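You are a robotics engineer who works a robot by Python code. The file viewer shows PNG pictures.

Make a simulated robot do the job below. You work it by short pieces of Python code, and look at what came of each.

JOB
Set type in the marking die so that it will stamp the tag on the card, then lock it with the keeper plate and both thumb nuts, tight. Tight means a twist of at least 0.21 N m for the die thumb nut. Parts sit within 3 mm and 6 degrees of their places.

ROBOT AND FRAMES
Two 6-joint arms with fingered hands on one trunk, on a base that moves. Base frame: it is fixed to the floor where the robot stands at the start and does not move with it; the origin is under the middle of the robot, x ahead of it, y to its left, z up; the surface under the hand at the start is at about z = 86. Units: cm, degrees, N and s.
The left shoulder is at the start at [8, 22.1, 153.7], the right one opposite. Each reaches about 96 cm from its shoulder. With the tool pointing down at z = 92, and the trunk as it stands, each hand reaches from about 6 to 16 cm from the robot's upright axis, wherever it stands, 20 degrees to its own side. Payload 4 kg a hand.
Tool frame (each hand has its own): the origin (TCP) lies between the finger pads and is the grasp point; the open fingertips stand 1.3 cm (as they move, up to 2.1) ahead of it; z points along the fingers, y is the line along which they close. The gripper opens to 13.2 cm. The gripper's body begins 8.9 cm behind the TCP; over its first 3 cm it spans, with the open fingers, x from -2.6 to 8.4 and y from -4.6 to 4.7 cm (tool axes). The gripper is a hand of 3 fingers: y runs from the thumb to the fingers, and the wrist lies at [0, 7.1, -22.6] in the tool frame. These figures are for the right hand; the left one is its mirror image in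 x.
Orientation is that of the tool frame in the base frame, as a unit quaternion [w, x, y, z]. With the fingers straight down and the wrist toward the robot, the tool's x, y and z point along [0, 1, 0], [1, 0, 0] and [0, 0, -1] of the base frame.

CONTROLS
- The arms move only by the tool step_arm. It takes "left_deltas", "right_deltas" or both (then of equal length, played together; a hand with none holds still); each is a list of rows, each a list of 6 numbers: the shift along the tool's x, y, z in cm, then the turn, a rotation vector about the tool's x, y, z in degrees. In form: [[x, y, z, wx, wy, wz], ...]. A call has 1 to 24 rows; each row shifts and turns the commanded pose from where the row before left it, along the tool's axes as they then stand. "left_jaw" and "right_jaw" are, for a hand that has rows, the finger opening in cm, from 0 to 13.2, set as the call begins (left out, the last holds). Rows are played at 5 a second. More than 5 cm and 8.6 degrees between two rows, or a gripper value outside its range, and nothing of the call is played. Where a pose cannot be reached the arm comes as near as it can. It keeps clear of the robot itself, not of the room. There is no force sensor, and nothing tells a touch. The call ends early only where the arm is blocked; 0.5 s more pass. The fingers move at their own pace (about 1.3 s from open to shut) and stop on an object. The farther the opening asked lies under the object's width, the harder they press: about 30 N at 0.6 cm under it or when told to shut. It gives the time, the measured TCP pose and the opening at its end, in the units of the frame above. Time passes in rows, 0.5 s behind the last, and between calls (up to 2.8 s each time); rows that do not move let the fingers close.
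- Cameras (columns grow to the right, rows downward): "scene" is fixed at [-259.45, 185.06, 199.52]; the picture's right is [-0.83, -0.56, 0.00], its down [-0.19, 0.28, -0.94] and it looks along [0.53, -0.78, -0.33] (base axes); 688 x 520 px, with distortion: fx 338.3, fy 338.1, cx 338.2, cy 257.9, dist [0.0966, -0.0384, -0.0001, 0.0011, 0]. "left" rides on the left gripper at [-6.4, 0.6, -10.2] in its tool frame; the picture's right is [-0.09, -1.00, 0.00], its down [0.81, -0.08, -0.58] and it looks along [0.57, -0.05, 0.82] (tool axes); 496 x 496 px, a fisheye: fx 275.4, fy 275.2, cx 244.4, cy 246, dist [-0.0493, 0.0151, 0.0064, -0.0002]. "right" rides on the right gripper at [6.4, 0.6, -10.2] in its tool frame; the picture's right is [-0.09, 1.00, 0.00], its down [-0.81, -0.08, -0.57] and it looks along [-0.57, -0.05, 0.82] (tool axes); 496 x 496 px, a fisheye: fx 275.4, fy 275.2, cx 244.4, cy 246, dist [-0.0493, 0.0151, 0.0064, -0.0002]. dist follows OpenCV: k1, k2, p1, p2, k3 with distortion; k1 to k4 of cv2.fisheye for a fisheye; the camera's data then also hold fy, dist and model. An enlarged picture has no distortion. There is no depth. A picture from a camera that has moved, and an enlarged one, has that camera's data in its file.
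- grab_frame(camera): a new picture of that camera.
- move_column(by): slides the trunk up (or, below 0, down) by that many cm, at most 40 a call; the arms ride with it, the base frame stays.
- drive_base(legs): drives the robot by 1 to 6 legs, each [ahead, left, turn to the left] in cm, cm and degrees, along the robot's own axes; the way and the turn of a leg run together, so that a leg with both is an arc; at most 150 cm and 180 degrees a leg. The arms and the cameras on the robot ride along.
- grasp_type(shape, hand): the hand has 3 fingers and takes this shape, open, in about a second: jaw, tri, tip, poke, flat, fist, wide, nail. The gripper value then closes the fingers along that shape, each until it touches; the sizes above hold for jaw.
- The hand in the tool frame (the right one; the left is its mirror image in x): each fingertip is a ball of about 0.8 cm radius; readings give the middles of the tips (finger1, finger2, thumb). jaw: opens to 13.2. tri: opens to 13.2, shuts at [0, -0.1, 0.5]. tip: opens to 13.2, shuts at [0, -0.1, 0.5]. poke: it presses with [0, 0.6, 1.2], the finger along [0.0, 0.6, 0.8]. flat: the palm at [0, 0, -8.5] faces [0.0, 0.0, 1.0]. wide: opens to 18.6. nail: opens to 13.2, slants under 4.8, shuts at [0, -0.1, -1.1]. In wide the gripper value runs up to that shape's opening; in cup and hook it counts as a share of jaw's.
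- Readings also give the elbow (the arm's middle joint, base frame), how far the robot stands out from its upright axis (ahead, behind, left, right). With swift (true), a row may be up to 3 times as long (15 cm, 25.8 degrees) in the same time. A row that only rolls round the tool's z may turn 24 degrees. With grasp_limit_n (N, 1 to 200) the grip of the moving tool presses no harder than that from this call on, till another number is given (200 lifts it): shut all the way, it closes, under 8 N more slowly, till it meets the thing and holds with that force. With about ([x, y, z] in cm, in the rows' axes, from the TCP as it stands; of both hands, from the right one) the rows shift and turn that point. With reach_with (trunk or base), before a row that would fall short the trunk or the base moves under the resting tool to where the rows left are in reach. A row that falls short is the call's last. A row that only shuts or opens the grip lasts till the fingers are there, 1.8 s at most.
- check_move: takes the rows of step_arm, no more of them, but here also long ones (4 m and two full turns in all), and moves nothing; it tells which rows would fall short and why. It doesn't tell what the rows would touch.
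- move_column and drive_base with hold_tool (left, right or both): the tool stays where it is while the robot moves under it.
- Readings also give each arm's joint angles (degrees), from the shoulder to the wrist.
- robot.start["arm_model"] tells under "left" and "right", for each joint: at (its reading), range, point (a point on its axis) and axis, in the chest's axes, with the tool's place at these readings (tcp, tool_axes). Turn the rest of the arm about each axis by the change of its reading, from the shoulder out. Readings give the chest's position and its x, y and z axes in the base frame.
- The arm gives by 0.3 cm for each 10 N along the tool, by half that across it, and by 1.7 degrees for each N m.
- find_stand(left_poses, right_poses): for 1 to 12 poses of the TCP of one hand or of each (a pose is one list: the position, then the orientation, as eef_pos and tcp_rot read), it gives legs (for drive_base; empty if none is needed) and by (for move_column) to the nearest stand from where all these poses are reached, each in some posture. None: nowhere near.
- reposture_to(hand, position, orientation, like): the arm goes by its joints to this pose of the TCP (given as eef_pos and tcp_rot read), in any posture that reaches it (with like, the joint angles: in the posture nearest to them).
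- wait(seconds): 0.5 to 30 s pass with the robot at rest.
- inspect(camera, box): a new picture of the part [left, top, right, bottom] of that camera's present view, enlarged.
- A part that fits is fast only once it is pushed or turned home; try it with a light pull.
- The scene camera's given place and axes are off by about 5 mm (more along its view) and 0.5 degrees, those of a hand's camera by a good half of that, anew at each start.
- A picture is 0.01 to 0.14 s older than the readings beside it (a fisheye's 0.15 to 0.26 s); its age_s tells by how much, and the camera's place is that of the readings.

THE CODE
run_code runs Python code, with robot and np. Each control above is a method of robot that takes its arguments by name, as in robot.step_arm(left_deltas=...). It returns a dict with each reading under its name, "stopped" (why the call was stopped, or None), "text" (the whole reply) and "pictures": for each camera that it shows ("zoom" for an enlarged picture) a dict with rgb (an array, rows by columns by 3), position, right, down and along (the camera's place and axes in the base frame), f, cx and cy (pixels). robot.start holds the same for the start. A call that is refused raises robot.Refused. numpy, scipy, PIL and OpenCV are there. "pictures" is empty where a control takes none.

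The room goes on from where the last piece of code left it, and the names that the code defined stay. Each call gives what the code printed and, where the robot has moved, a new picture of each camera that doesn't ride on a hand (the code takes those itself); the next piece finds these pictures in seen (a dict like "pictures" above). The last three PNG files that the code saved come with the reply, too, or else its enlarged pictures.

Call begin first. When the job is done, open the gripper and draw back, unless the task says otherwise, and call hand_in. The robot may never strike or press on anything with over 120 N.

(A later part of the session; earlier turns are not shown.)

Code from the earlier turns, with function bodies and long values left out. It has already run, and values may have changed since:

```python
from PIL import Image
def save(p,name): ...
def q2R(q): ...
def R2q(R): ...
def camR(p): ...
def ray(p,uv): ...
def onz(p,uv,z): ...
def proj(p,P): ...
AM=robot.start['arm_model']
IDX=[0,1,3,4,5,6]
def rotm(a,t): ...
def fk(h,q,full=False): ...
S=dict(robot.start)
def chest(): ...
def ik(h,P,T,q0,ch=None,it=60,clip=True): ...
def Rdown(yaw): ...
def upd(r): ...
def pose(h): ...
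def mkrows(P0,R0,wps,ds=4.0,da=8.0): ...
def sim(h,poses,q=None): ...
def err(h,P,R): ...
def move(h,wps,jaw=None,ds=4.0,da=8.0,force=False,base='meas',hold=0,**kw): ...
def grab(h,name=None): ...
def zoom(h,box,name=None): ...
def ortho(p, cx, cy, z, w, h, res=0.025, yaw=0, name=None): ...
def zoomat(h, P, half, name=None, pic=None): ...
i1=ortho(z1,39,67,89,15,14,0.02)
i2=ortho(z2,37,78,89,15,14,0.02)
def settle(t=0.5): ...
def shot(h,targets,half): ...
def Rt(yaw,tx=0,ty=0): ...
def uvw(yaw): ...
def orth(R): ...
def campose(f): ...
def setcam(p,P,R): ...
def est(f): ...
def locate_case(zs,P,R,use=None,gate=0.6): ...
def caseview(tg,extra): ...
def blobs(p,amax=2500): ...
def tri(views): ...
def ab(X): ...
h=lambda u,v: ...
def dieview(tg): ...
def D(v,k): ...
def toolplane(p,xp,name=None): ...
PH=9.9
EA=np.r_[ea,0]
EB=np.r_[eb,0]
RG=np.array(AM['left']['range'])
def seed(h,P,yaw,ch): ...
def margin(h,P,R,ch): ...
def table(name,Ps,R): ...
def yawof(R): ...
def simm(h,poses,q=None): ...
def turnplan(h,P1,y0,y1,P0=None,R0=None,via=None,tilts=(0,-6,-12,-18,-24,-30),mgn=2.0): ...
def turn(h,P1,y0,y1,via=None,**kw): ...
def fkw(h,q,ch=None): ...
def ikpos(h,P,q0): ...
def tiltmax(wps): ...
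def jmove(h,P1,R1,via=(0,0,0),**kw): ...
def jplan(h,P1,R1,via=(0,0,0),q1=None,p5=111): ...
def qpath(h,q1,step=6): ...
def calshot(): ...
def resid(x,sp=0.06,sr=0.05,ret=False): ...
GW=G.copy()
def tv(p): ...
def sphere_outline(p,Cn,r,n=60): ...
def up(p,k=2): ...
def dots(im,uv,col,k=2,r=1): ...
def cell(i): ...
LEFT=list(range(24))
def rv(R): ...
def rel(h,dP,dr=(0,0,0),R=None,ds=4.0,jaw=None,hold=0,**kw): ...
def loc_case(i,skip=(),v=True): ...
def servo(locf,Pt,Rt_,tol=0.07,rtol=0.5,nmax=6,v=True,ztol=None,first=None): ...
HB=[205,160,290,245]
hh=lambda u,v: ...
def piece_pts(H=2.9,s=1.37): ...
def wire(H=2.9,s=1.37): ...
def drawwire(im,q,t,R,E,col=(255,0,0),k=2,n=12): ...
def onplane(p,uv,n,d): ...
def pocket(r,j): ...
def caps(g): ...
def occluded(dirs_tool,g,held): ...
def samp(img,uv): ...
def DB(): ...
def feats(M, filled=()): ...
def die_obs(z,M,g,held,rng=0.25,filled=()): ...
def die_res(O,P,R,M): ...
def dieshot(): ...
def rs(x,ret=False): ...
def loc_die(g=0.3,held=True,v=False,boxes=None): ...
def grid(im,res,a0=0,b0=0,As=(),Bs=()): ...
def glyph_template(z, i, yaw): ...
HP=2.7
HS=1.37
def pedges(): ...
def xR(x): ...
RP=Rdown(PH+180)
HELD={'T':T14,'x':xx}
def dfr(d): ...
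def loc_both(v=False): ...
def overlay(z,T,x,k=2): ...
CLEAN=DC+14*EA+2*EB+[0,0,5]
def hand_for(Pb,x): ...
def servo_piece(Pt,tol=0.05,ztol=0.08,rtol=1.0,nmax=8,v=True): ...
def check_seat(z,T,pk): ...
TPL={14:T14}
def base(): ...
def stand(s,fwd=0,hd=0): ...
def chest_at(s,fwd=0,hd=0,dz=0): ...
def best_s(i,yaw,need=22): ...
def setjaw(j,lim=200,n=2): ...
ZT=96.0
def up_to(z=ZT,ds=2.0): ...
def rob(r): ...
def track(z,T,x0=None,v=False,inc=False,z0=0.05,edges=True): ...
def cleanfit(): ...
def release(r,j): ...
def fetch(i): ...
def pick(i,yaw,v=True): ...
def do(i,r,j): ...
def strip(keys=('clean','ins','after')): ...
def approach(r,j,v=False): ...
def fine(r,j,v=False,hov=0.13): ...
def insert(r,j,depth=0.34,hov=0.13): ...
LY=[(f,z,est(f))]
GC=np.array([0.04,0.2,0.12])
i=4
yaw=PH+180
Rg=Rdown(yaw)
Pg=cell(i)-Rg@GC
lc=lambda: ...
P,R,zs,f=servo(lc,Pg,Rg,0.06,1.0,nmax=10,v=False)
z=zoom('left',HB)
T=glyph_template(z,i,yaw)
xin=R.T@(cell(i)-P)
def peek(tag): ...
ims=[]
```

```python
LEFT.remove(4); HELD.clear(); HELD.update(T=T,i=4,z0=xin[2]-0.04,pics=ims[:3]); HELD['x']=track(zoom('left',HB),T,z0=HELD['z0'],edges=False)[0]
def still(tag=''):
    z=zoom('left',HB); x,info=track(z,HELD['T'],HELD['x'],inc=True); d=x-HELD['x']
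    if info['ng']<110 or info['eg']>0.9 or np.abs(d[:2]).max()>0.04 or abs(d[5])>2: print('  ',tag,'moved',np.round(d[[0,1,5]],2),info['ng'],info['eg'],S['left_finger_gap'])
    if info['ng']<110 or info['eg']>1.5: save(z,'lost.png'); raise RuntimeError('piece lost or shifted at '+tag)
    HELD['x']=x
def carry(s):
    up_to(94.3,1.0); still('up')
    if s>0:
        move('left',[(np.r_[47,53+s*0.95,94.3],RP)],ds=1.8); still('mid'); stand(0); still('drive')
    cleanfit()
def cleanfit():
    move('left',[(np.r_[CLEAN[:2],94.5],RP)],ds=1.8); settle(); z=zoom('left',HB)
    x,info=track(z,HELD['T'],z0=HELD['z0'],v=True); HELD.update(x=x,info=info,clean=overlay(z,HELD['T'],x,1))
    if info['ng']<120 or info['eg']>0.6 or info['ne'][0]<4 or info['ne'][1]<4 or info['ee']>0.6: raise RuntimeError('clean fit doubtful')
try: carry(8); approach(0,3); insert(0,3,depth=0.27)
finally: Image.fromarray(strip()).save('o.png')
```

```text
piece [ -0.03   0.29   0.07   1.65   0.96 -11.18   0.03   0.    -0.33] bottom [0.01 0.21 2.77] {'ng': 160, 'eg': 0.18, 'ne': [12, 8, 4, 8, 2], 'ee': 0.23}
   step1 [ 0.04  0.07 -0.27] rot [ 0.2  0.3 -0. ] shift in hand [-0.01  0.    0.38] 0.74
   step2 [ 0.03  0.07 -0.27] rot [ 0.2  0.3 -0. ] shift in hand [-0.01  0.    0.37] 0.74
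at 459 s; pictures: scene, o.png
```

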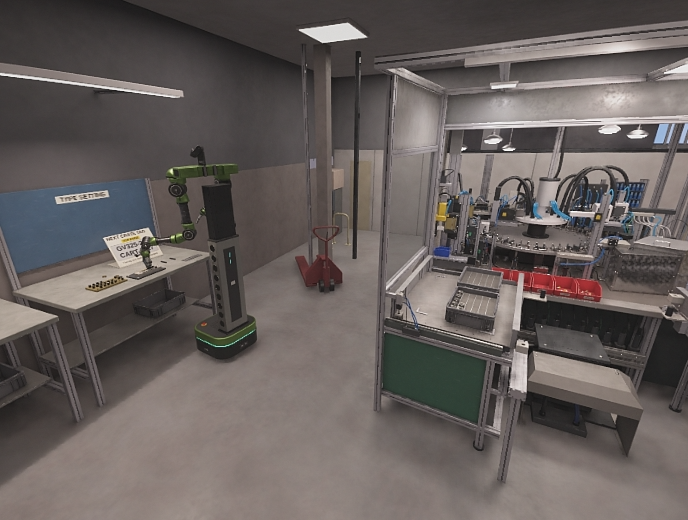

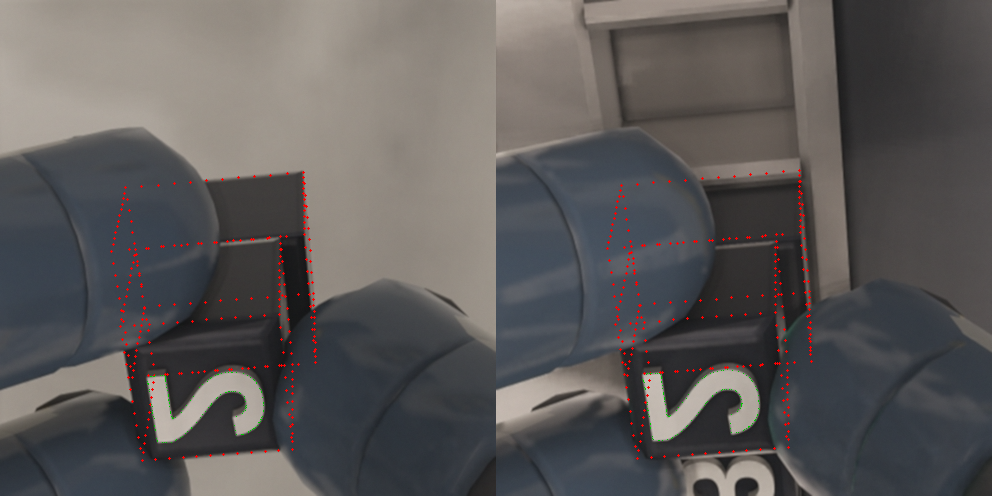

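```python
rowsim=[]; release(0,3); rowsim.append(strip())
GC=np.array([0.0,0.2,0.07])
def fetch(i):
    s=best_s(i,PH+180); setjaw(1.8)
    if s>0:
        move('left',[(np.r_[36,50+0.6*s,ZT],RP)] if s>12 else [(np.r_[36,58,ZT],RP)]); stand(s)
    move('left',[(np.r_[cell(i)[:2],ZT-0.5],RP)])
    pick(i,PH+180); carry(s)
def insert(r,j,depth=0.27,hov=0.13):
    pk=pocket(r,j); x0=HELD['x'].copy()
    def look(tag):
        Pb,Rb=loc_both(); e=DB().T@(Pb-pk); dx=HELD['x']-x0
        print('  ',tag,np.round(e,2),'rot',np.round(rv(RP@Rb.T),1),'shift in hand',np.round(dx[[0,1,5]],2),S['left_finger_gap'])
        HELD['ins']=overlay(HELD['z'],HELD['T'],HELD['x'],1); return e,dx
    for attempt in range(4):
        m=HELD['m']; rel('left',m*[1,1,0]+[0,0,0.5*(m[2]+HELD['d'][2])-hov-0.19],R=HELD['R'])
        e,dx=look('step1')
        if abs(dx[0])>0.05 or abs(dx[1])>0.07: raise RuntimeError('insert doubtful')
        if np.abs(e[:2]).max()<0.11: break
        rel('left',(0,0,0.35),R=HELD['R']); fine(r,j)
    else: raise RuntimeError('no entry')
    for k in range(3):
        if e[2]<-0.23: break
        rel('left',DB()@np.r_[-0.6*e[:2],min(-0.08,-depth-e[2])],R=HELD['R']); e,dx=look('step2')
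    if e[2]>-0.19 or abs(dx[0])>0.05 or abs(dx[1])>0.1 or np.abs(e[:2]).max()>0.2: raise RuntimeError('insert doubtful')
do(9,0,4); do(1,0,5)
```

```text
seat (array([0.02, 0.05, 0.  ]), -0.8, 160, 0.27)
piece 9 -> 0 4
  at piece [-0.03  0.19  0.07] glyph off [ 0.   -0.02] [0.6  0.85]
  gaps 0.65 0.56 held [-0.05  0.04 -0.31] 160 0.25
   mid moved [0.04 0.06 0.92] 160 0.27 0.79
   drive moved [-0.04 -0.06 -0.44] 160 0.24 0.68
  piece [-0.05  0.04  0.05  0.27  3.27  0.07  0.03 -0.   -0.17] bottom [0.1  0.03 2.74] {'ng': 160, 'eg': 0.23, 'ne': [12, 8, 3, 9, 2], 'ee': 0.13}
   step1 [-0.08  0.03 -0.11] rot [-0.1  0.1  0.1] shift in hand [ 0.   -0.01  0.04] 0.64
   step2 [ 0.06  0.12 -0.24] rot [-0.   0.2 -0.1] shift in hand [-0.01 -0.01 -0.21] 0.64
  seat (array([0.01, 0.06, 0.  ]), -0.8, 160, 0.33)
piece 1 -> 0 5
  at piece [-0.04  0.14  0.07] glyph off [ 0.   -0.01] [0.6  0.17]
  gaps 0.6 0.6 held [ 0.02  0.11 -0.99] 160 0.16
  piece [ 0.01  0.11  0.03  0.78  2.48 -0.99  0.02 -0.   -0.08] bottom [0.12 0.07 2.72] {'ng': 160, 'eg': 0.09, 'ne': [12, 8, 3, 9, 2], 'ee': 0.11}
   step1 [-0.02  0.06 -0.18] rot [-0.1 -0.1 -0.1] shift in hand [0.01 0.   0.09] 0.61
   step2 [-0.01  0.07 -0.34] rot [-0.1 -0.1  0. ] shift in hand [-0.    0.01  0.22] 0.61
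  seat (array([-0.01,  0.05,  0.  ]), 0.1, 160, 0.11)
at 551 s; pictures: scene, o.png
```

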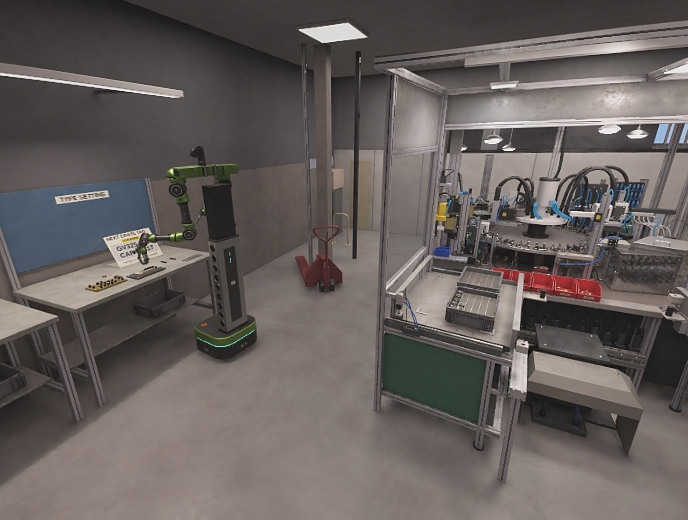

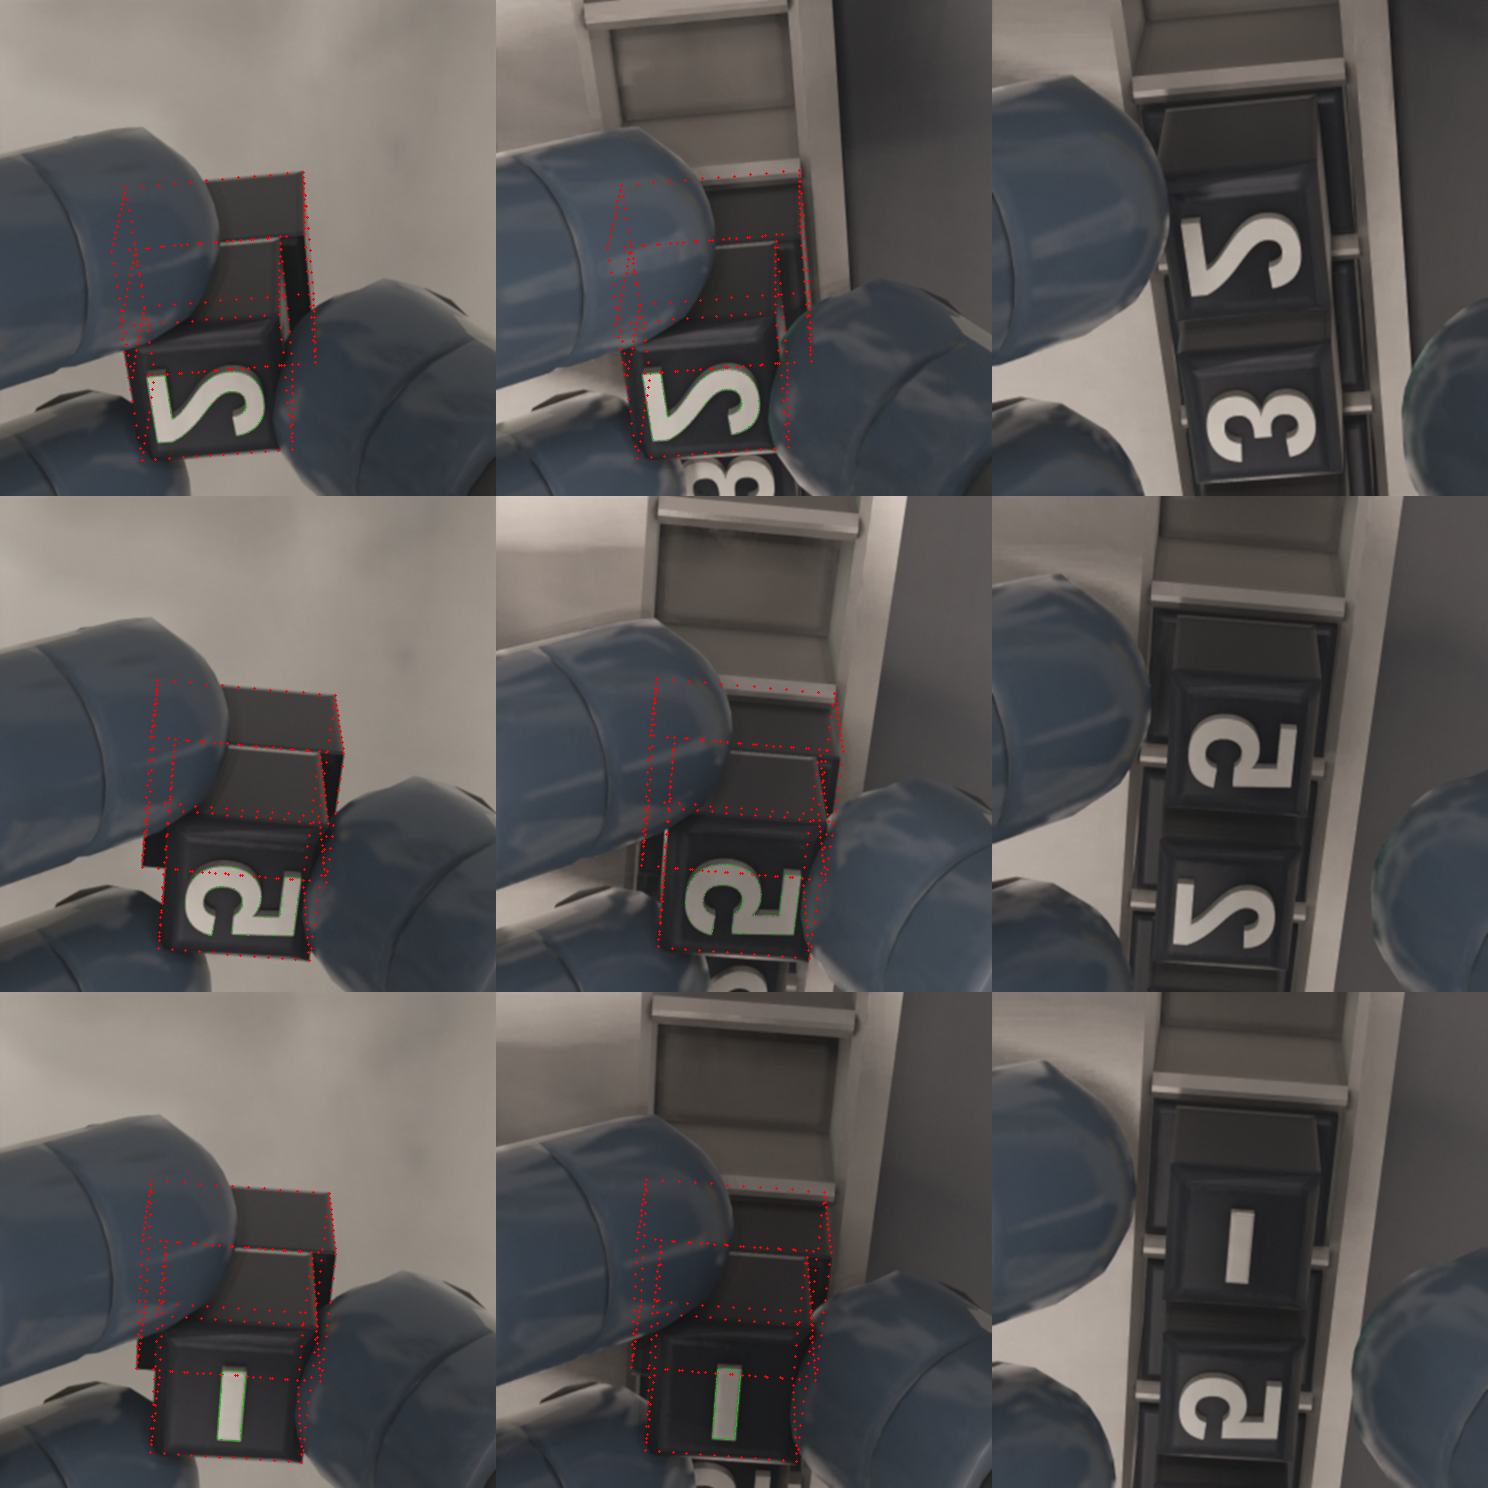

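```python
def yplan(h,P1,y0,y1,via=(0,0,0),p5=111,step=7.5):
    P0,R0=pose(h); P1=np.array(P1,float); q,e=ik(h,P0,R0,S[h+'_joint angles'],clip=False)
    n=max(2,int(np.ceil(abs(y1-y0)/step)),int(np.ceil(np.linalg.norm(P1-P0)/3))); wps=[]
    for i in range(1,n+1):
        s=i/n; P=P0+(P1-P0)*s+np.array(via)*min(1,4*s,4*(1-s)); R=Rdown(y0+(y1-y0)*s)
        q,e=ik(h,P,R,q,clip=False)
        if e>0.1: raise RuntimeError('yplan reach %d/%d %s'%(i,n,q))
        if q[5]<-p5 and i<n:
            qq=q.copy(); qq[5]=-p5; qq[3]+=25; qq[1]-=12; qq,e=ikpos(h,P,qq)
            if e>0.1: raise RuntimeError('yplan pos %d/%d'%(i,n))
            wps.append(fkw(h,qq))
        else: wps.append((P,R))
    return wps
def ymove(h,P1,y0,y1,via=(0,0,0),tmax=32,ds=4.8,da=8.5,**kw):
    wps=yplan(h,P1,y0,y1,via); t=tiltmax(wps)
    if t>tmax: raise RuntimeError('tilt %s'%t)
    move(h,wps,ds=ds,da=da,**kw); return t
f0,z0_,(P_,R_)=LY[0]; setcam(z0_,P_,R_); ZTAB=86.1
c4=onz(z0_,[[293,92],[361,165],[240,288],[189,246],[305,232],[238,165]],ZTAB+1.2); print(c4)
setjaw(3.0)
print(ymove('left',(41,56,97),190,-27,via=(-2,-4,0)),S['left_joint angles'])
move('left',[((43.5,60.5,94),Rdown(-27))]); settle(); f=grab('left'); P,R=est(f)
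zs=[zoomat('left',GW[15],5,pic=f)]; P,R,n,e,dx=locate_case(zs,P,R,LEFT); print(n,e,dx)
z=zoomat('left',c4.mean(0)-[0,0,0.6],2.2,pic=f); setcam(z,P,R); LY.append((f,z,(P,R))); Image.fromarray(up(z)).save('o.png'); save(f,'l.png')
```

```text
[[43.89 64.52 87.3 ]
 [45.31 63.81 87.3 ]
 [44.02 61.49 87.3 ]
 [42.97 61.91 87.3 ]
 [44.78 62.62 87.3 ]
 [43.38 63.3  87.3 ]]
24.121897709103784 [37.1, 18.9, 0.0, 70.0, -36.9, -105.0, -69.5]
4 0.27401859583794475 [-0.02 -0.02  0.03  0.03  0.04  0.04]
at 562 s; pictures: scene, o.png, l.png
```

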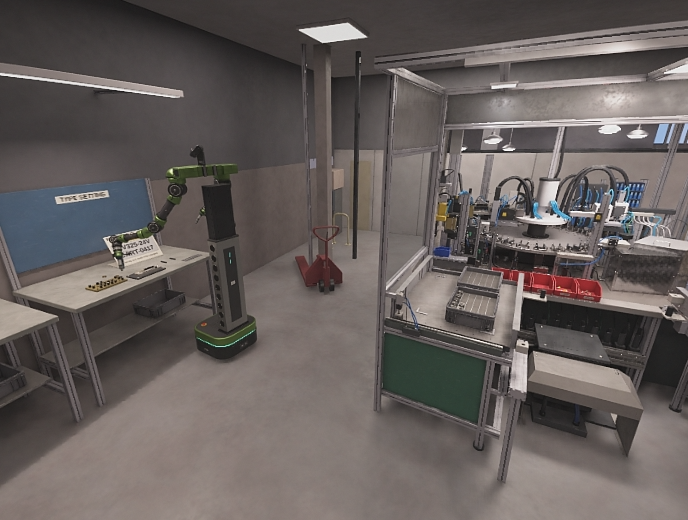

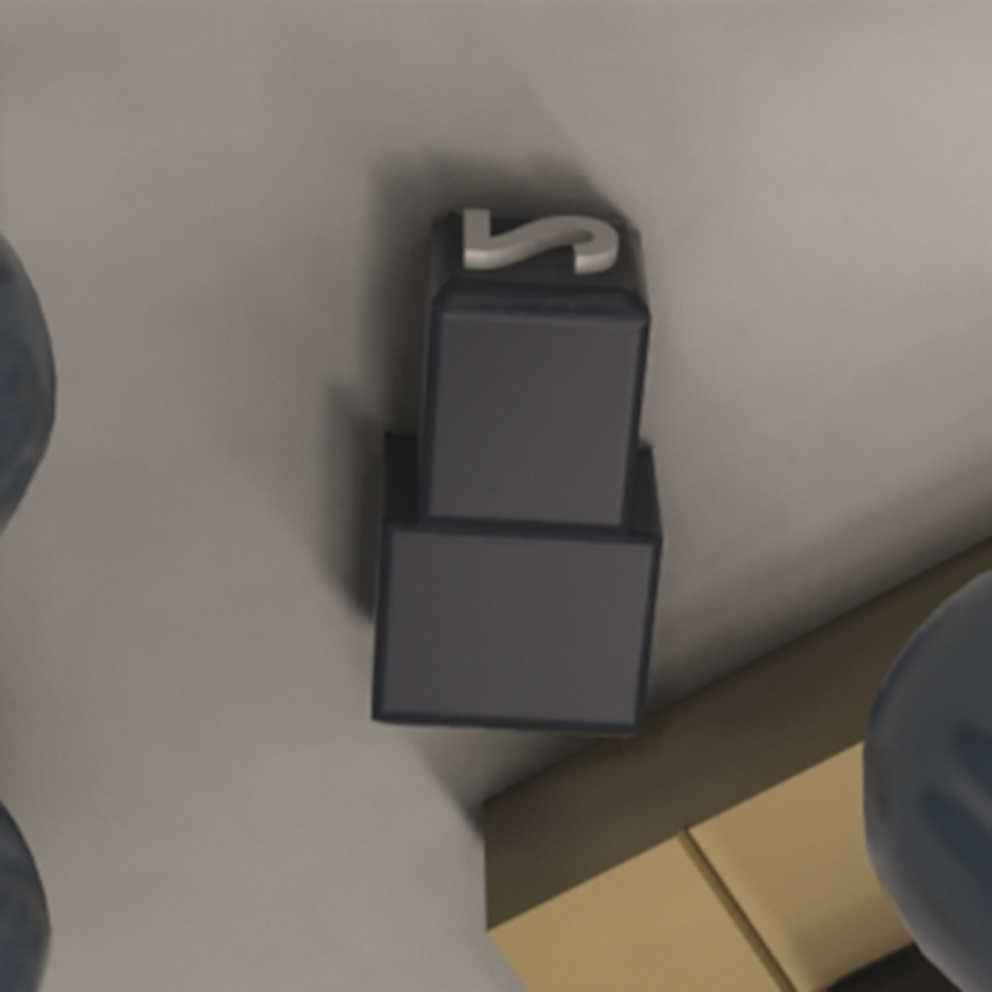

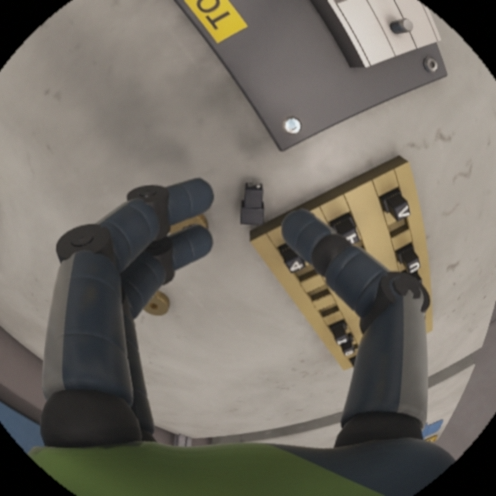

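```python
c6=onz(z,[hh(373,720),hh(640,735),hh(388,520),hh(661,537),hh(433,305),hh(650,317)],ZTAB+1.2); print(c6)
X,e=tri([(z,hh(373,720)),(z0_,(361,165))]); print(X,e); X,e=tri([(z,hh(640,735)),(z0_,(293,92))]); print(X,e); X,e=tri([(z,hh(388,520)),(z0_,(305,232))]); print(X,e)
bc=(c6[0]+c6[1])/2; tc=(c6[4]+c6[5])/2; F_=(bc-tc); print(np.linalg.norm(F_),np.degrees(np.arctan2(F_[1],F_[0])),np.linalg.norm(bc-(c6[2]+c6[3])/2))
d=c6[0]-c6[1]; print(np.degrees(np.arctan2(d[1],d[0])),np.linalg.norm(d))
def Rerect(yaw,pitch=75,roll=8):
    return rotm([np.cos(np.radians(yaw+90)),np.sin(np.radians(yaw+90)),0],np.radians(-roll))@Rdown(yaw)@rotm([0,1,0],np.radians(-pitch))
print(Rerect(0))
for P in [(54,38,88),(54,44,88)]:
  for yaw in (-30,-15,0,15,30):
    q=np.array(S['left_joint angles']); worst=0
    for pit in np.linspace(0,75,11):
        q,e=ik('left',P,Rerect(yaw,pit,8*pit/75),q,clip=False); worst=max(worst,e)
    print(P,yaw,np.round(q),round(worst,2),round(margin('left',np.array(P)+[0,0,1],Rdown(yaw),chest())[0]))
```

```text
[[45.39 63.72 87.3 ]
 [43.96 64.4  87.3 ]
 [44.81 62.54 87.3 ]
 [43.4  63.21 87.3 ]
 [44.08 61.42 87.3 ]
 [43.01 61.92 87.3 ]]
[45.38 63.8  87.16] 0.039028992182014804
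[43.95 64.5  87.13] 0.03493415788489883
[44.82 62.6  87.16] 0.011928681900967053
2.641639548233521 64.81235154197836 1.3166828643442479
-25.534026026279108 1.5852786214752899
[[ 0.13  0.99  0.04]
 [ 0.26  0.   -0.97]
 [-0.96  0.14 -0.26]]
(54, 38, 88) -30 [  27.   36.    0.   28.   -4. -122.  -86.] 17.6 11
(54, 38, 88) -15 [  31.   48.    0.   -2.    4. -112.  -80.] 18.27 -99
(54, 38, 88) 0 [  35.   46.    0.    1.   12. -113.  -75.] 17.28 -99
(54, 38, 88) 15 [  39.   42.    0.    4.   22. -111.  -68.] 15.25 -99
(54, 38, 88) 30 [  42.   38.    0.    7.   34. -106.  -61.] 12.09 -99
(54, 44, 88) -30 [  31.   39.    0.   22.   -8. -127.  -91.] 22.38 -99
(54, 44, 88) -15 [  35.   39.    0.   21.    1. -127.  -83.] 21.33 -99
(54, 44, 88) 0 [  39.   37.    0.   22.   10. -126.  -75.] 19.74 -99
(54, 44, 88) 15 [  43.   34.    0.   25.   20. -123.  -66.] 17.18 -99
(54, 44, 88) 30 [  47.   31.    0.   26.   32. -116.  -56.] 13.97 -99
at 562 s; pictures: none, as the robot has not moved
```

```python
ZTAB=85.97
c,C=chest(); rg=RG
def mg(q,h='left'):
    rg=np.array(AM[h]['range']); m=np.minimum(q-rg[:,0],rg[:,1]-q); m[3]=min(m[3],q[3]-12); return m[IDX].min()
for dz in (-10,-18,-26):
  ch=(c+[0,0,dz],C)
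  for P in [(54,36,88),(56,46,88)]:
    o=[]
    for yaw in (-15,15,45,75,105,135,165):
        m0,q=margin('left',np.array(P)+[0,0,3],Rdown(yaw),ch)
        if m0==-99: q=np.array(seed('left',np.array(P),yaw,ch),float)
        ms=[]
        for pit in np.linspace(0,75,9):
            q,e=ik('left',P,Rerect(yaw,pit,8*pit/75),q,ch,it=30,clip=False); ms.append(mg(q) if e<0.1 else -99)
        pts=fk('left',q,True)[3]+ch[0]
        o.append('%d:%d/%d/%d p%d w%d'%(yaw,m0,min(ms),ms[-1],q[5],pts[4,2]))
    print(dz,P,' | '.join(o))
```

```text
-10 (54, 36, 88) -15:-10/-99/-99 p-131 w104 | 15:-14/-99/-99 p-121 w100 | 45:-11/-99/-99 p-101 w95 | 75:-1/3/24 p-90 w94 | 105:14/18/56 p-52 w94 | 135:31/35/54 p5 w94 | 165:31/-26/-26 p-42 w94
-10 (56, 46, 88) -15:0/-99/-99 p-129 w107 | 15:-4/-99/-99 p-125 w104 | 45:-3/-99/-99 p-101 w99 | 75:1/8/21 p-93 w94 | 105:13/18/51 p-63 w94 | 135:29/33/60 p-18 w94 | 165:42/-28/-28 p-27 w94
-18 (54, 36, 88) -15:-22/-99/-99 p-130 w100 | 15:-28/-99/-99 p-126 w96 | 45:-23/-19/-5 p-120 w94 | 75:-11/-7/19 p-95 w94 | 105:4/8/50 p-54 w94 | 135:21/25/49 p-8 w94 | 165:26/-4/-4 p-44 w94
-18 (56, 46, 88) -15:-13/-99/-99 p-127 w103 | 15:-20/-99/-99 p-129 w100 | 45:-19/-99/-99 p-108 w96 | 75:-10/-6/14 p-100 w94 | 105:3/7/48 p-66 w94 | 135:19/23/55 p-20 w94 | 165:34/3/3 p-29 w94
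-26 (54, 36, 88) -15:-32/-99/-99 p-144 w97 | 15:-39/-35/-24 p-139 w94 | 45:-34/-30/-11 p-126 w94 | 75:-20/-17/15 p-99 w94 | 105:-4/-1/35 p-58 w94 | 135:11/15/34 p-21 w94 | 165:21/12/12 p-49 w94
-26 (56, 46, 88) -15:-23/-99/-99 p-138 w100 | 15:-32/-99/-99 p-129 w97 | 45:-30/-26/-12 p-127 w94 | 75:-20/-16/9 p-105 w94 | 105:-5/-2/44 p-70 w94 | 135:10/13/40 p-29 w94 | 165:24/24/24 p-36 w94
at 562 s; pictures: none, as the robot has not moved
```

```python
for dz in (0,-5,-10,-15):
  ch=(c+[0,0,dz],C)
  for P in [(43,19,88),(44,22,88)]:
    o=[]
    for yaw in (80,95,110,125):
        m0,q=margin('left',np.array(P)+[0,0,3],Rdown(yaw),ch)
        ms=[]
        for pit in np.linspace(0,75,9):
            q,e=ik('left',P,Rerect(yaw,pit,8*pit/75),q,ch,it=30,clip=False); ms.append(mg(q) if e<0.1 else -99)
        pts=fk('left',q,True)[3]+ch[0]
        o.append('%d:%d/%d/%d %s'%(yaw,m0,min(ms),ms[-1],np.round(q[IDX]).astype(int)))
    print(dz,P,' | '.join(o))
```

```text
0 (43, 19, 88) 80:19/23/48 [ 24 -14  60  89 -67 -38] | 95:28/32/46 [  4 -18  63 118 -44 -46] | 110:38/-17/-17 [-21 -18  63 181 -28 -88] | 125:48/-62/-62 [ -37  -13   59 -124  -38  235]
0 (44, 22, 88) 80:17/21/42 [ 31 -11  58  84 -72 -37] | 95:25/29/49 [ 16 -16  62 107 -51 -41] | 110:35/8/8 [ -8 -17  63 156 -30 -69] | 125:45/-71/-71 [ -27  -14   60 -138  -33  243]
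-5 (43, 19, 88) 80:12/16/45 [ 24 -21  77  85 -67 -27] | 95:22/25/41 [  4 -25  79 108 -40 -33] | 110:31/35/41 [-21 -24  79   2  19  92] | 125:41/-47/-47 [ -37  -19   76 -112  -34  220]
-5 (44, 22, 88) 80:10/14/41 [ 31 -18  75  81 -73 -27] | 95:19/23/43 [ 16 -23  78  99 -49 -29] | 110:28/17/17 [ -8 -24  79 146 -22 -58] | 125:38/-56/-56 [ -27  -20   76 -126  -26  229]
-10 (43, 19, 88) 80:6/10/40 [ 24 -25  90  81 -68 -18] | 95:15/19/36 [  4 -30  92  98 -38 -20] | 110:25/29/36 [-21 -29  92   4  11  90] | 125:34/-32/-32 [-37 -24  89 -99 -31 204]
-10 (44, 22, 88) 80:3/7/40 [ 31 -22  88  78 -75 -18] | 95:12/16/38 [ 16 -28  91  91 -48 -18] | 110:22/26/33 [ -8 -29  92 130 -16 -41] | 125:31/-38/-38 [ -27  -25   90 -109  -22  210]
-15 (43, 19, 88) 80:0/3/37 [ 24 -29 101  78 -70 -10] | 95:9/13/32 [  4 -33 103  89 -38  -8] | 110:18/22/33 [-21 -33 103  12   3  82] | 125:27/-17/-17 [-37 -28 100 -86 -31 189]
-15 (44, 22, 88) 80:-2/1/38 [ 31 -26  99  76 -77 -10] | 95:6/10/34 [ 16 -31 102  84 -48  -7] | 110:15/19/33 [ -8 -32 103 102 -12 -12] | 125:25/-17/-17 [-27 -29 101 -89 -21 189]
at 562 s; pictures: none, as the robot has not moved
```

```python
YL=-25.3; RL=Rdown(YL); bc=np.array([44.665,64.15,0]); PL=bc-1.40*RL[:,0]; PL[2]=87.22
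setjaw(2.3)
def lc():
    settle(); f=grab('left'); P,R=est(f); zs=[zoomat('left',GW[7]*0.5+GW[15]*0.5,4.5,pic=f),zoomat('left',GW[3],5,pic=f)]
    try: P2,R2,n,e,dx=locate_case(zs,P,R,LEFT,gate=0.45)
    except Exception as ex: P2,R2,n=P,R,0
    setcam(f,P2,R2); print('   n',n,np.round(P2-P,2)); return P2,R2,zs,f
move('left',[(PL+[0,0,3.5],RL)])
P,R,zs,f=servo(lc,PL+[0,0,3],RL,0.1,0.7,ztol=0.3)
def lyingwire(z):
    im=up(z,1); Rw=np.c_[-RL[:,2],RL[:,1],RL[:,0]]; t=bc-HP*RL[:,0]; t[2]=ZTAB+0.6; drawwire(im,z,t,Rw,wire(HP,HS),k=1); return im
LB=[185,150,315,280]
z=zoom('left',LB); setcam(z,P,R); i1=lyingwire(z)
rel('left',PL+[0,0,1.3]-P,R=R,ds=0.8); P,R,zs,f=lc(); print(P-PL); z=zoom('left',LB); setcam(z,P,R); i2=lyingwire(z)
Image.fromarray(np.hstack([i1,i2,f['rgb']])).save('o.png')
```

```text
Traceback (most recent call last):
  File "code75", line 9, in <module>
    move('left',[(PL+[0,0,3.5],RL)])
    ~~~~^^^^^^^^^^^^^^^^^^^^^^^^^^^^
  File "code6", line 8, in move
    if (w>0.3 or mx>30) and not force: raise RuntimeError('sim fails %s %s %s'%(q,w,mx))
                                       ^^^^^^^^^^^^^^^^^^^^^^^^^^^^^^^^^^^^^^^^^^^^^^^^^
RuntimeError: sim fails [ 40.72  50.67   0.     2.   -37.29 -74.52 -49.26] 0.9608666977382769 28.841394029395286
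at 563 s; pictures: scene
```

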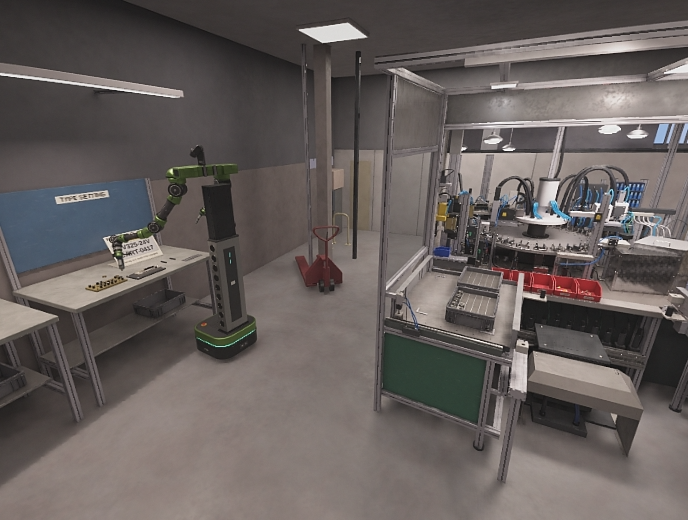

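```python
for dz in (-3,-5,-7): print(dz,[(int(m),int(q[3]),int(q[5])) for m,q in [margin('left',PL+[0,0,zz],RL,(c+[0,0,dz],C)) for zz in(0,3,7)]])
upd(robot.move_column(by=-5,hold_tool='left')); print(pose('left')[0],S['chest position'],S['left_joint angles'])
move('left',[(PL+[0,0,3.5],RL)])
P,R,zs,f=servo(lc,PL+[0,0,3],RL,0.1,0.7,ztol=0.3)
def lyingwire(z):
    im=up(z,1); Rw=np.c_[-RL[:,2],RL[:,1],RL[:,0]]; t=bc-HP*RL[:,0]; t[2]=ZTAB+0.6; drawwire(im,z,t,Rw,wire(HP,HS),k=1); return im
LB=[185,150,315,280]
z=zoom('left',LB); setcam(z,P,R); i1=lyingwire(z)
rel('left',PL+[0,0,1.4]-P,R=R,ds=0.8); P,R,zs,f=lc(); print(P-PL); z=zoom('left',LB); setcam(z,P,R); i2=lyingwire(z)
Image.fromarray(np.hstack([i1,i2,f['rgb']])).save('o.png')
```

```text
-3 [(-99, 1, -73), (13, 28, -87), (18, 45, -96)]
-5 [(3, 18, -82), (22, 38, -92), (14, 51, -100)]
-7 [(18, 33, -90), (18, 45, -96), (11, 55, -103)]
[43.54 60.29 94.17] [0.12, 0.26, 153.57] [39.1, 27.3, 0.0, 60.2, -37.2, -102.7, -70.1]
   n 4 [-0.01 -0.03  0.01]
   servo [-0.1  -0.23 -0.29] [-0.04  0.07  0.08]
   n 4 [-0.1   0.03 -0.14]
   servo [ 0.11 -0.06  0.07] [0.03 0.07 0.07]
   n 4 [-0.04  0.12 -0.1 ]
   servo [ 0.11  0.06 -0.03] [0.05 0.04 0.05]
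   n 4 [ 0.06  0.01 -0.04]
   servo [-0.13  0.07  0.06] [0.15 0.07 0.07]
   n 4 [ 0.02  0.06 -0.07]
   servo [-0.07 -0.03  0.04] [0.12 0.06 0.12]
   n 10 [-0.   -0.04 -0.04]
[-0.03 -0.1   1.54]
at 572 s; pictures: scene, o.png
```

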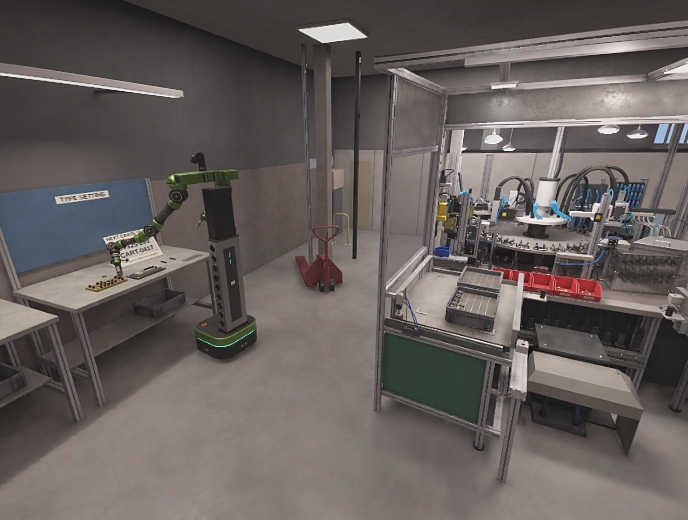

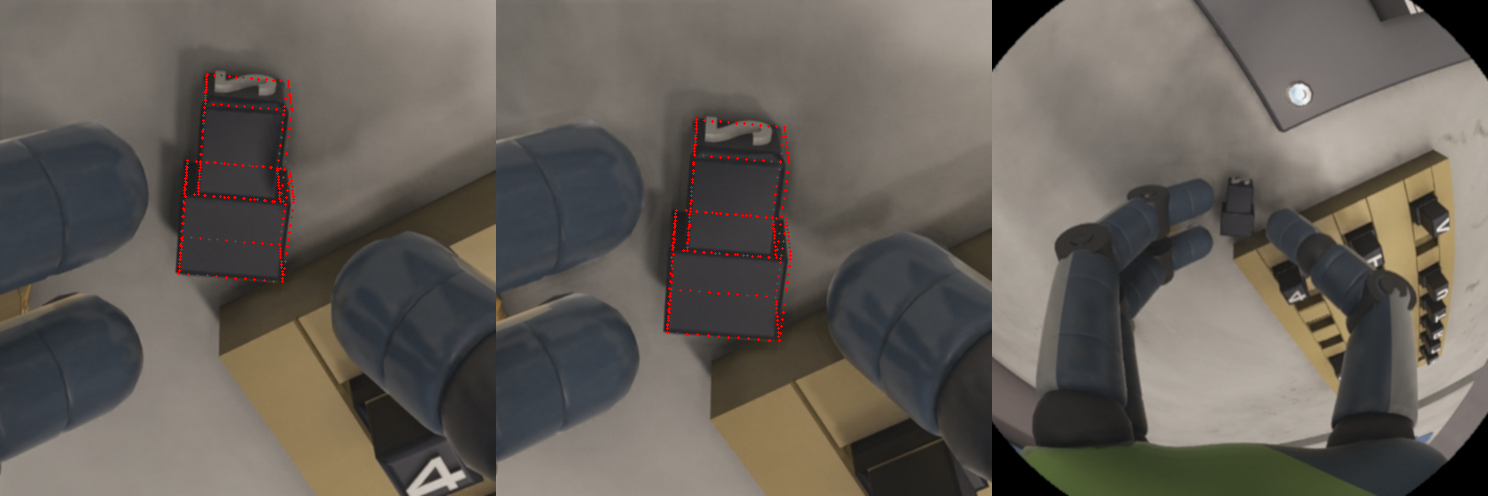

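```python
zz=LY[1][1]
X=onz(zz,[hh(487,932),hh(860,745)],87.5); print(X,X@EB, X@EA)
for g,sh in [(2.3,0),(2.0,0.1),(1.9,0.05)]:
    th=PL+RL[:,1]*(sh-0.07-g/2-0.8); print(g,X[:,:]@EB-th@EB, (th-0.6*RL[:,1])@EB-th@EB)
```

```text
[[45.26 65.26 87.5 ]
 [42.75 64.83 87.5 ]] [56.5  56.52] [55.81 53.26]
2.3 [0.97 0.98] 0.3458593897018645
2.0 [1.11 1.12] 0.3458593897018716
1.9 [1.11 1.12] 0.3458593897018716
at 572 s; pictures: none, as the robot has not moved
```

```python
PL1=PL-0.45*RL[:,0]+0.08*RL[:,1]+[0,0,0.06]
setjaw(2.0)
P,R,zs,f=servo(lc,PL1+[0,0,1.3],RL,0.08,0.7,ztol=0.2,v=False)
rel('left',PL1-P,R=R,ds=0.35); P,R,zs,f=lc(); print(P-PL1,S['left_fingertips'])
z=zoom('left',LB); setcam(z,P,R); i1=lyingwire(z)
setjaw(0,3,8); settle(); print(S['left_finger_gap'],S['left_fingertips']); i2=zoom('left',LB)['rgb']
rel('left',-2.0*RL[:,0]+0.3*RL[:,1]+[0,0,0.05],R=R,ds=0.5); setjaw(2.4,3,8); rel('left',(0,0,2.5),R=R,ds=0.8)
P,R,zs,f=lc(); z=zoom('left',LB); setcam(z,P,R)
Image.fromarray(np.hstack([i1,i2])).save('o.png'); Image.fromarray(up(z)).save('z1.png')
```

```text
n 10 [ 0.   -0.04 -0.05]
   n 10 [ 0.01 -0.11  0.02]
   n 10 [ 0.08  0.01 -0.08]
[0.12 0.03 0.09] [[-1.18, 1.79, 0.51], [1.22, 1.81, 0.57], [-0.11, -1.9, 0.4]]
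1.09 [[-1.12, 1.18, 0.44], [1.26, 1.37, 0.47], [0.01, -1.4, 0.48]]
   n 3 [-0.01 -0.03 -0.07]
at 584 s; pictures: scene, o.png, z1.png
```

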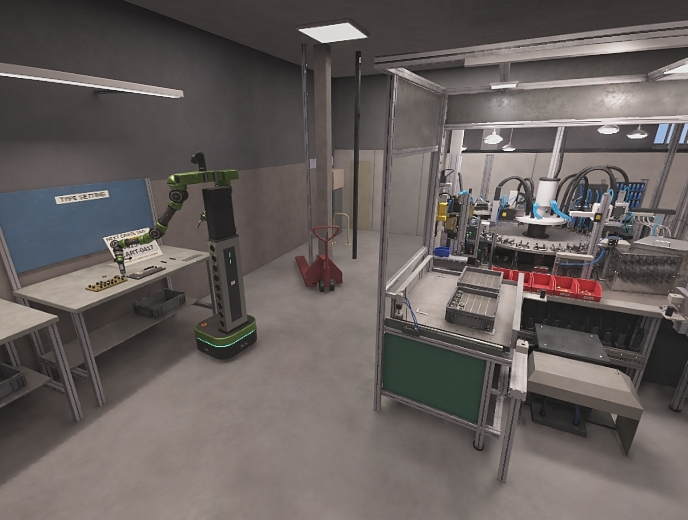

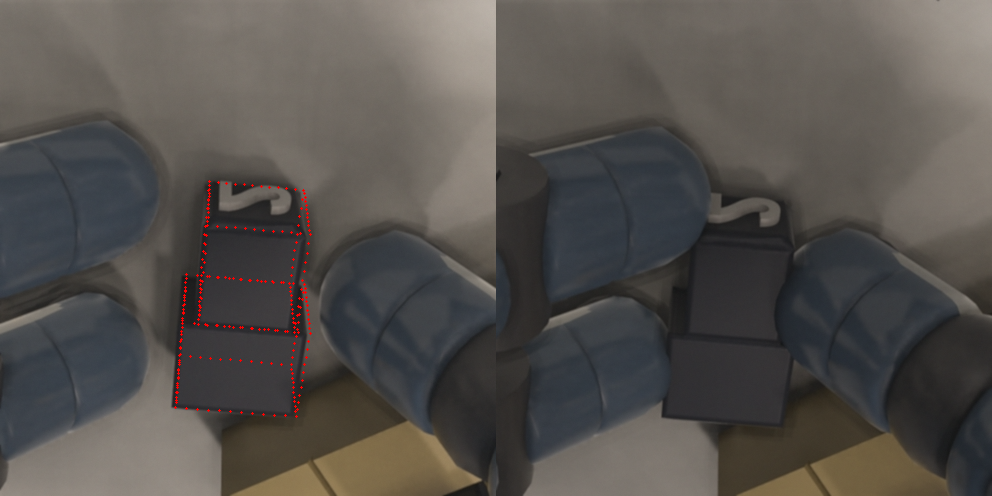

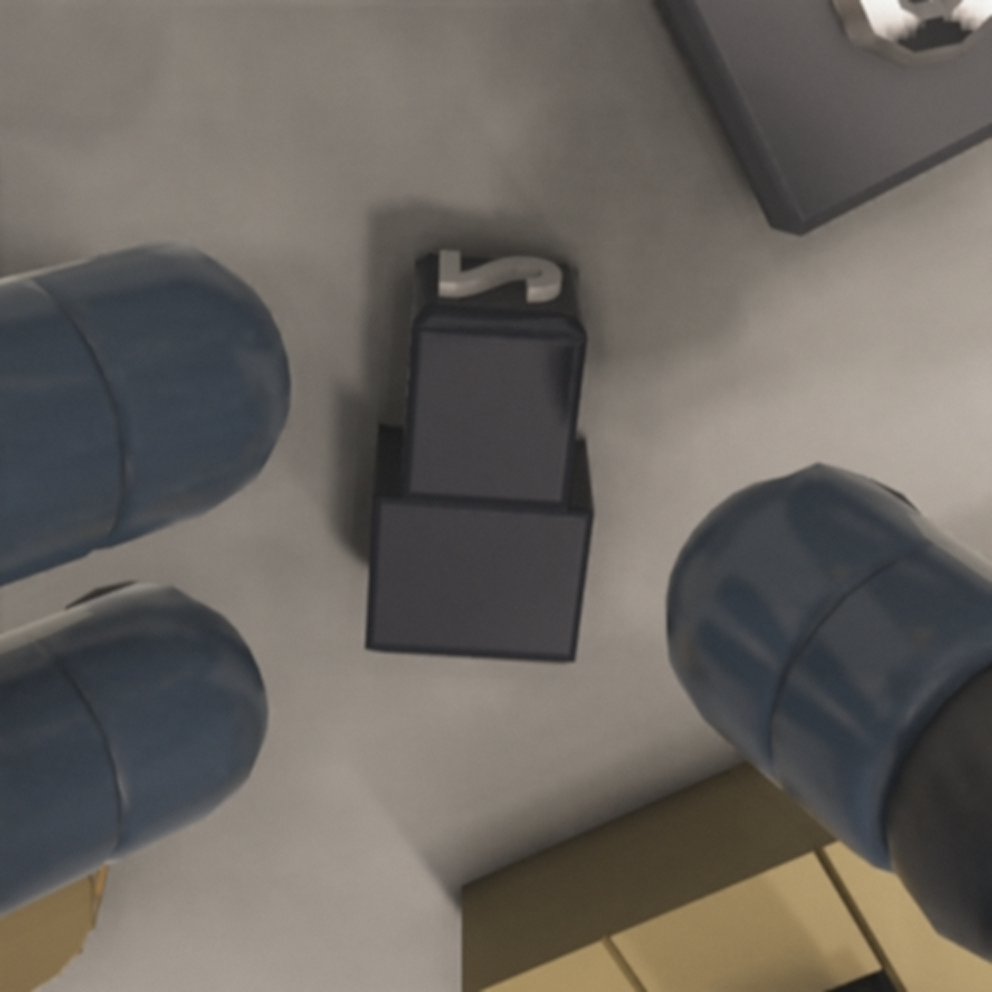

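```python
c6=onz(z,[hh(367,649),hh(575,661),hh(376,492),hh(592,510),hh(416,325),hh(584,333)],ZTAB+1.2); bc=(c6[0]+c6[1])/2; tc=(c6[4]+c6[5])/2; F_=bc-tc
print(bc,np.degrees(np.arctan2(F_[1],F_[0]))-90,np.linalg.norm(c6[0]-c6[1]))
YL=np.degrees(np.arctan2(F_[1],F_[0]))-90; RL=Rdown(YL); PL=bc-1.45*RL[:,0]; PL[2]=87.2
P,R,zs,f=servo(lc,PL+[0,0,1.3],RL,0.08,0.7,ztol=0.2,v=False)
rel('left',PL-P,R=R,ds=0.35); P,R,zs,f=servo(lc,PL,RL,0.07,1.5,ztol=0.1,nmax=3); print(P-PL,S['left_fingertips'])
z=zoom('left',LB); setcam(z,P,R); i1=lyingwire(z)
setjaw(0,4,8); settle(); print(S['left_finger_gap'],S['left_fingertips']); i2=zoom('left',LB)['rgb']
rel('left',(0,0,0.8),R=R,ds=0.25); settle(3); print(S['left_finger_gap'],S['left_fingertips']); z3=zoom('left',LB)
Image.fromarray(np.hstack([i1,i2,z3['rgb']])).save('o.png')
```

```text
[44.12 62.22 87.17] -23.746761421864647 1.5990808523180746
   n 3 [-0.01 -0.05 -0.04]
   n 12 [ 0.08 -0.08 -0.02]
   n 12 [0.13 0.01 0.02]
   n 10 [ 0.15 -0.04 -0.07]
   n 12 [-0.03 -0.02 -0.06]
   n 12 [ 0.1  -0.01 -0.02]
   n 13 [ 0.03 -0.04 -0.09]
   servo [ 0.   -0.04 -0.16] [-0.16  0.12 -0.22]
   n 13 [ 0.04 -0.04 -0.09]
   servo [-0.01 -0.04 -0.16] [-0.17  0.1  -0.21]
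   n 13 [ 0.04 -0.05 -0.08]
   servo [ 0.01 -0.05 -0.14] [-0.21  0.14 -0.21]
   n 13 [ 0.03 -0.01 -0.11]
   servo [-0.02 -0.02 -0.17] [-0.45 -0.15 -0.17]
   servo not converged [-0.02 -0.02 -0.17] [-0.45 -0.15 -0.17]
[0.02 0.02 0.17] [[-1.18, 2.04, 0.55], [1.25, 1.92, 0.51], [-0.01, -2.08, 0.4]]
1.22 [[-1.16, 1.3, 0.48], [1.23, 1.42, 0.39], [0.02, -1.5, 0.36]]
1.08 [[-1.16, 1.3, 0.48], [1.13, 1.29, 0.54], [0.05, -1.67, 0.4]]
at 601 s; pictures: scene, o.png
```

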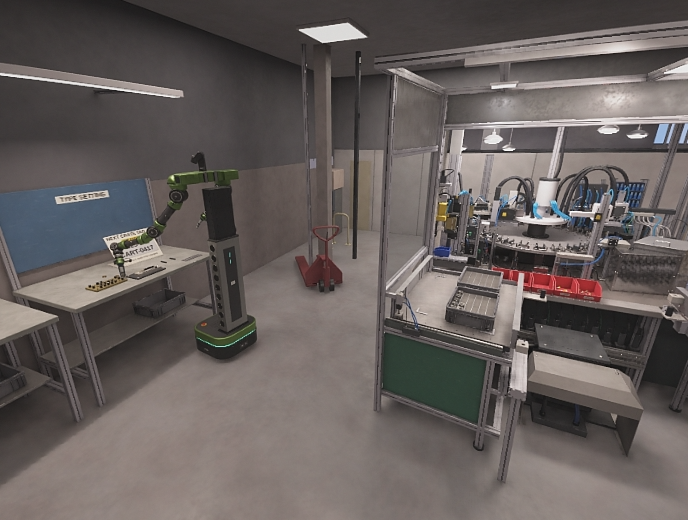

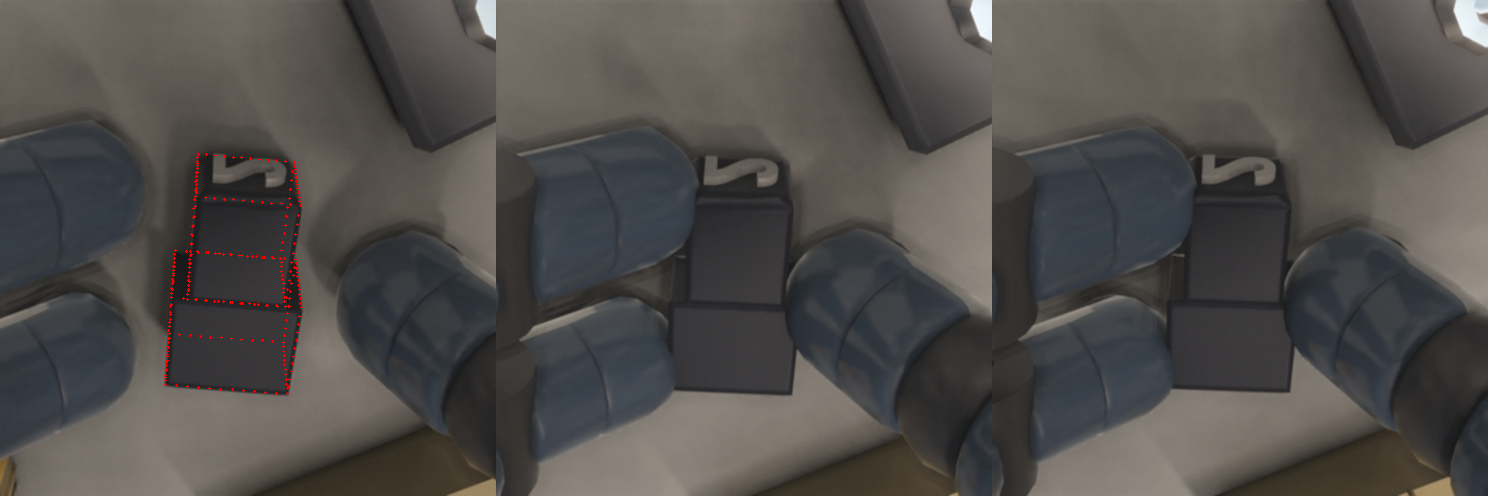

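```python
ims=[z3['rgb']]
def peekL(tag=''):
    settle(); z=zoom('left',LB); ims.append(z['rgb']); print(tag,S['left_finger_gap'],pose('left')[0]); 
    if S['left_finger_gap']<0.6: raise RuntimeError('lost')
    return z
try:
    rel('left',(0,0,1.7),ds=0.5); move('left',[((48.3,55.5,89.7),RL)],ds=1.2); peekL('a')
    wps=yplan('left',(50,31,90.2),YL,95,via=(0,0,0),step=5); print(tiltmax(wps),len(wps),simm('left',mkrows(*pose('left'),wps)[1])[1:3])
finally: Image.fromarray(np.hstack(ims)).save('o.png')
```

```text
a 1.08 [48.53 55.31 89.57]
17.522825768474544 24 (np.float64(0.005588646008902949), np.float64(9.13189574456014))
at 605 s; pictures: scene, o.png
```

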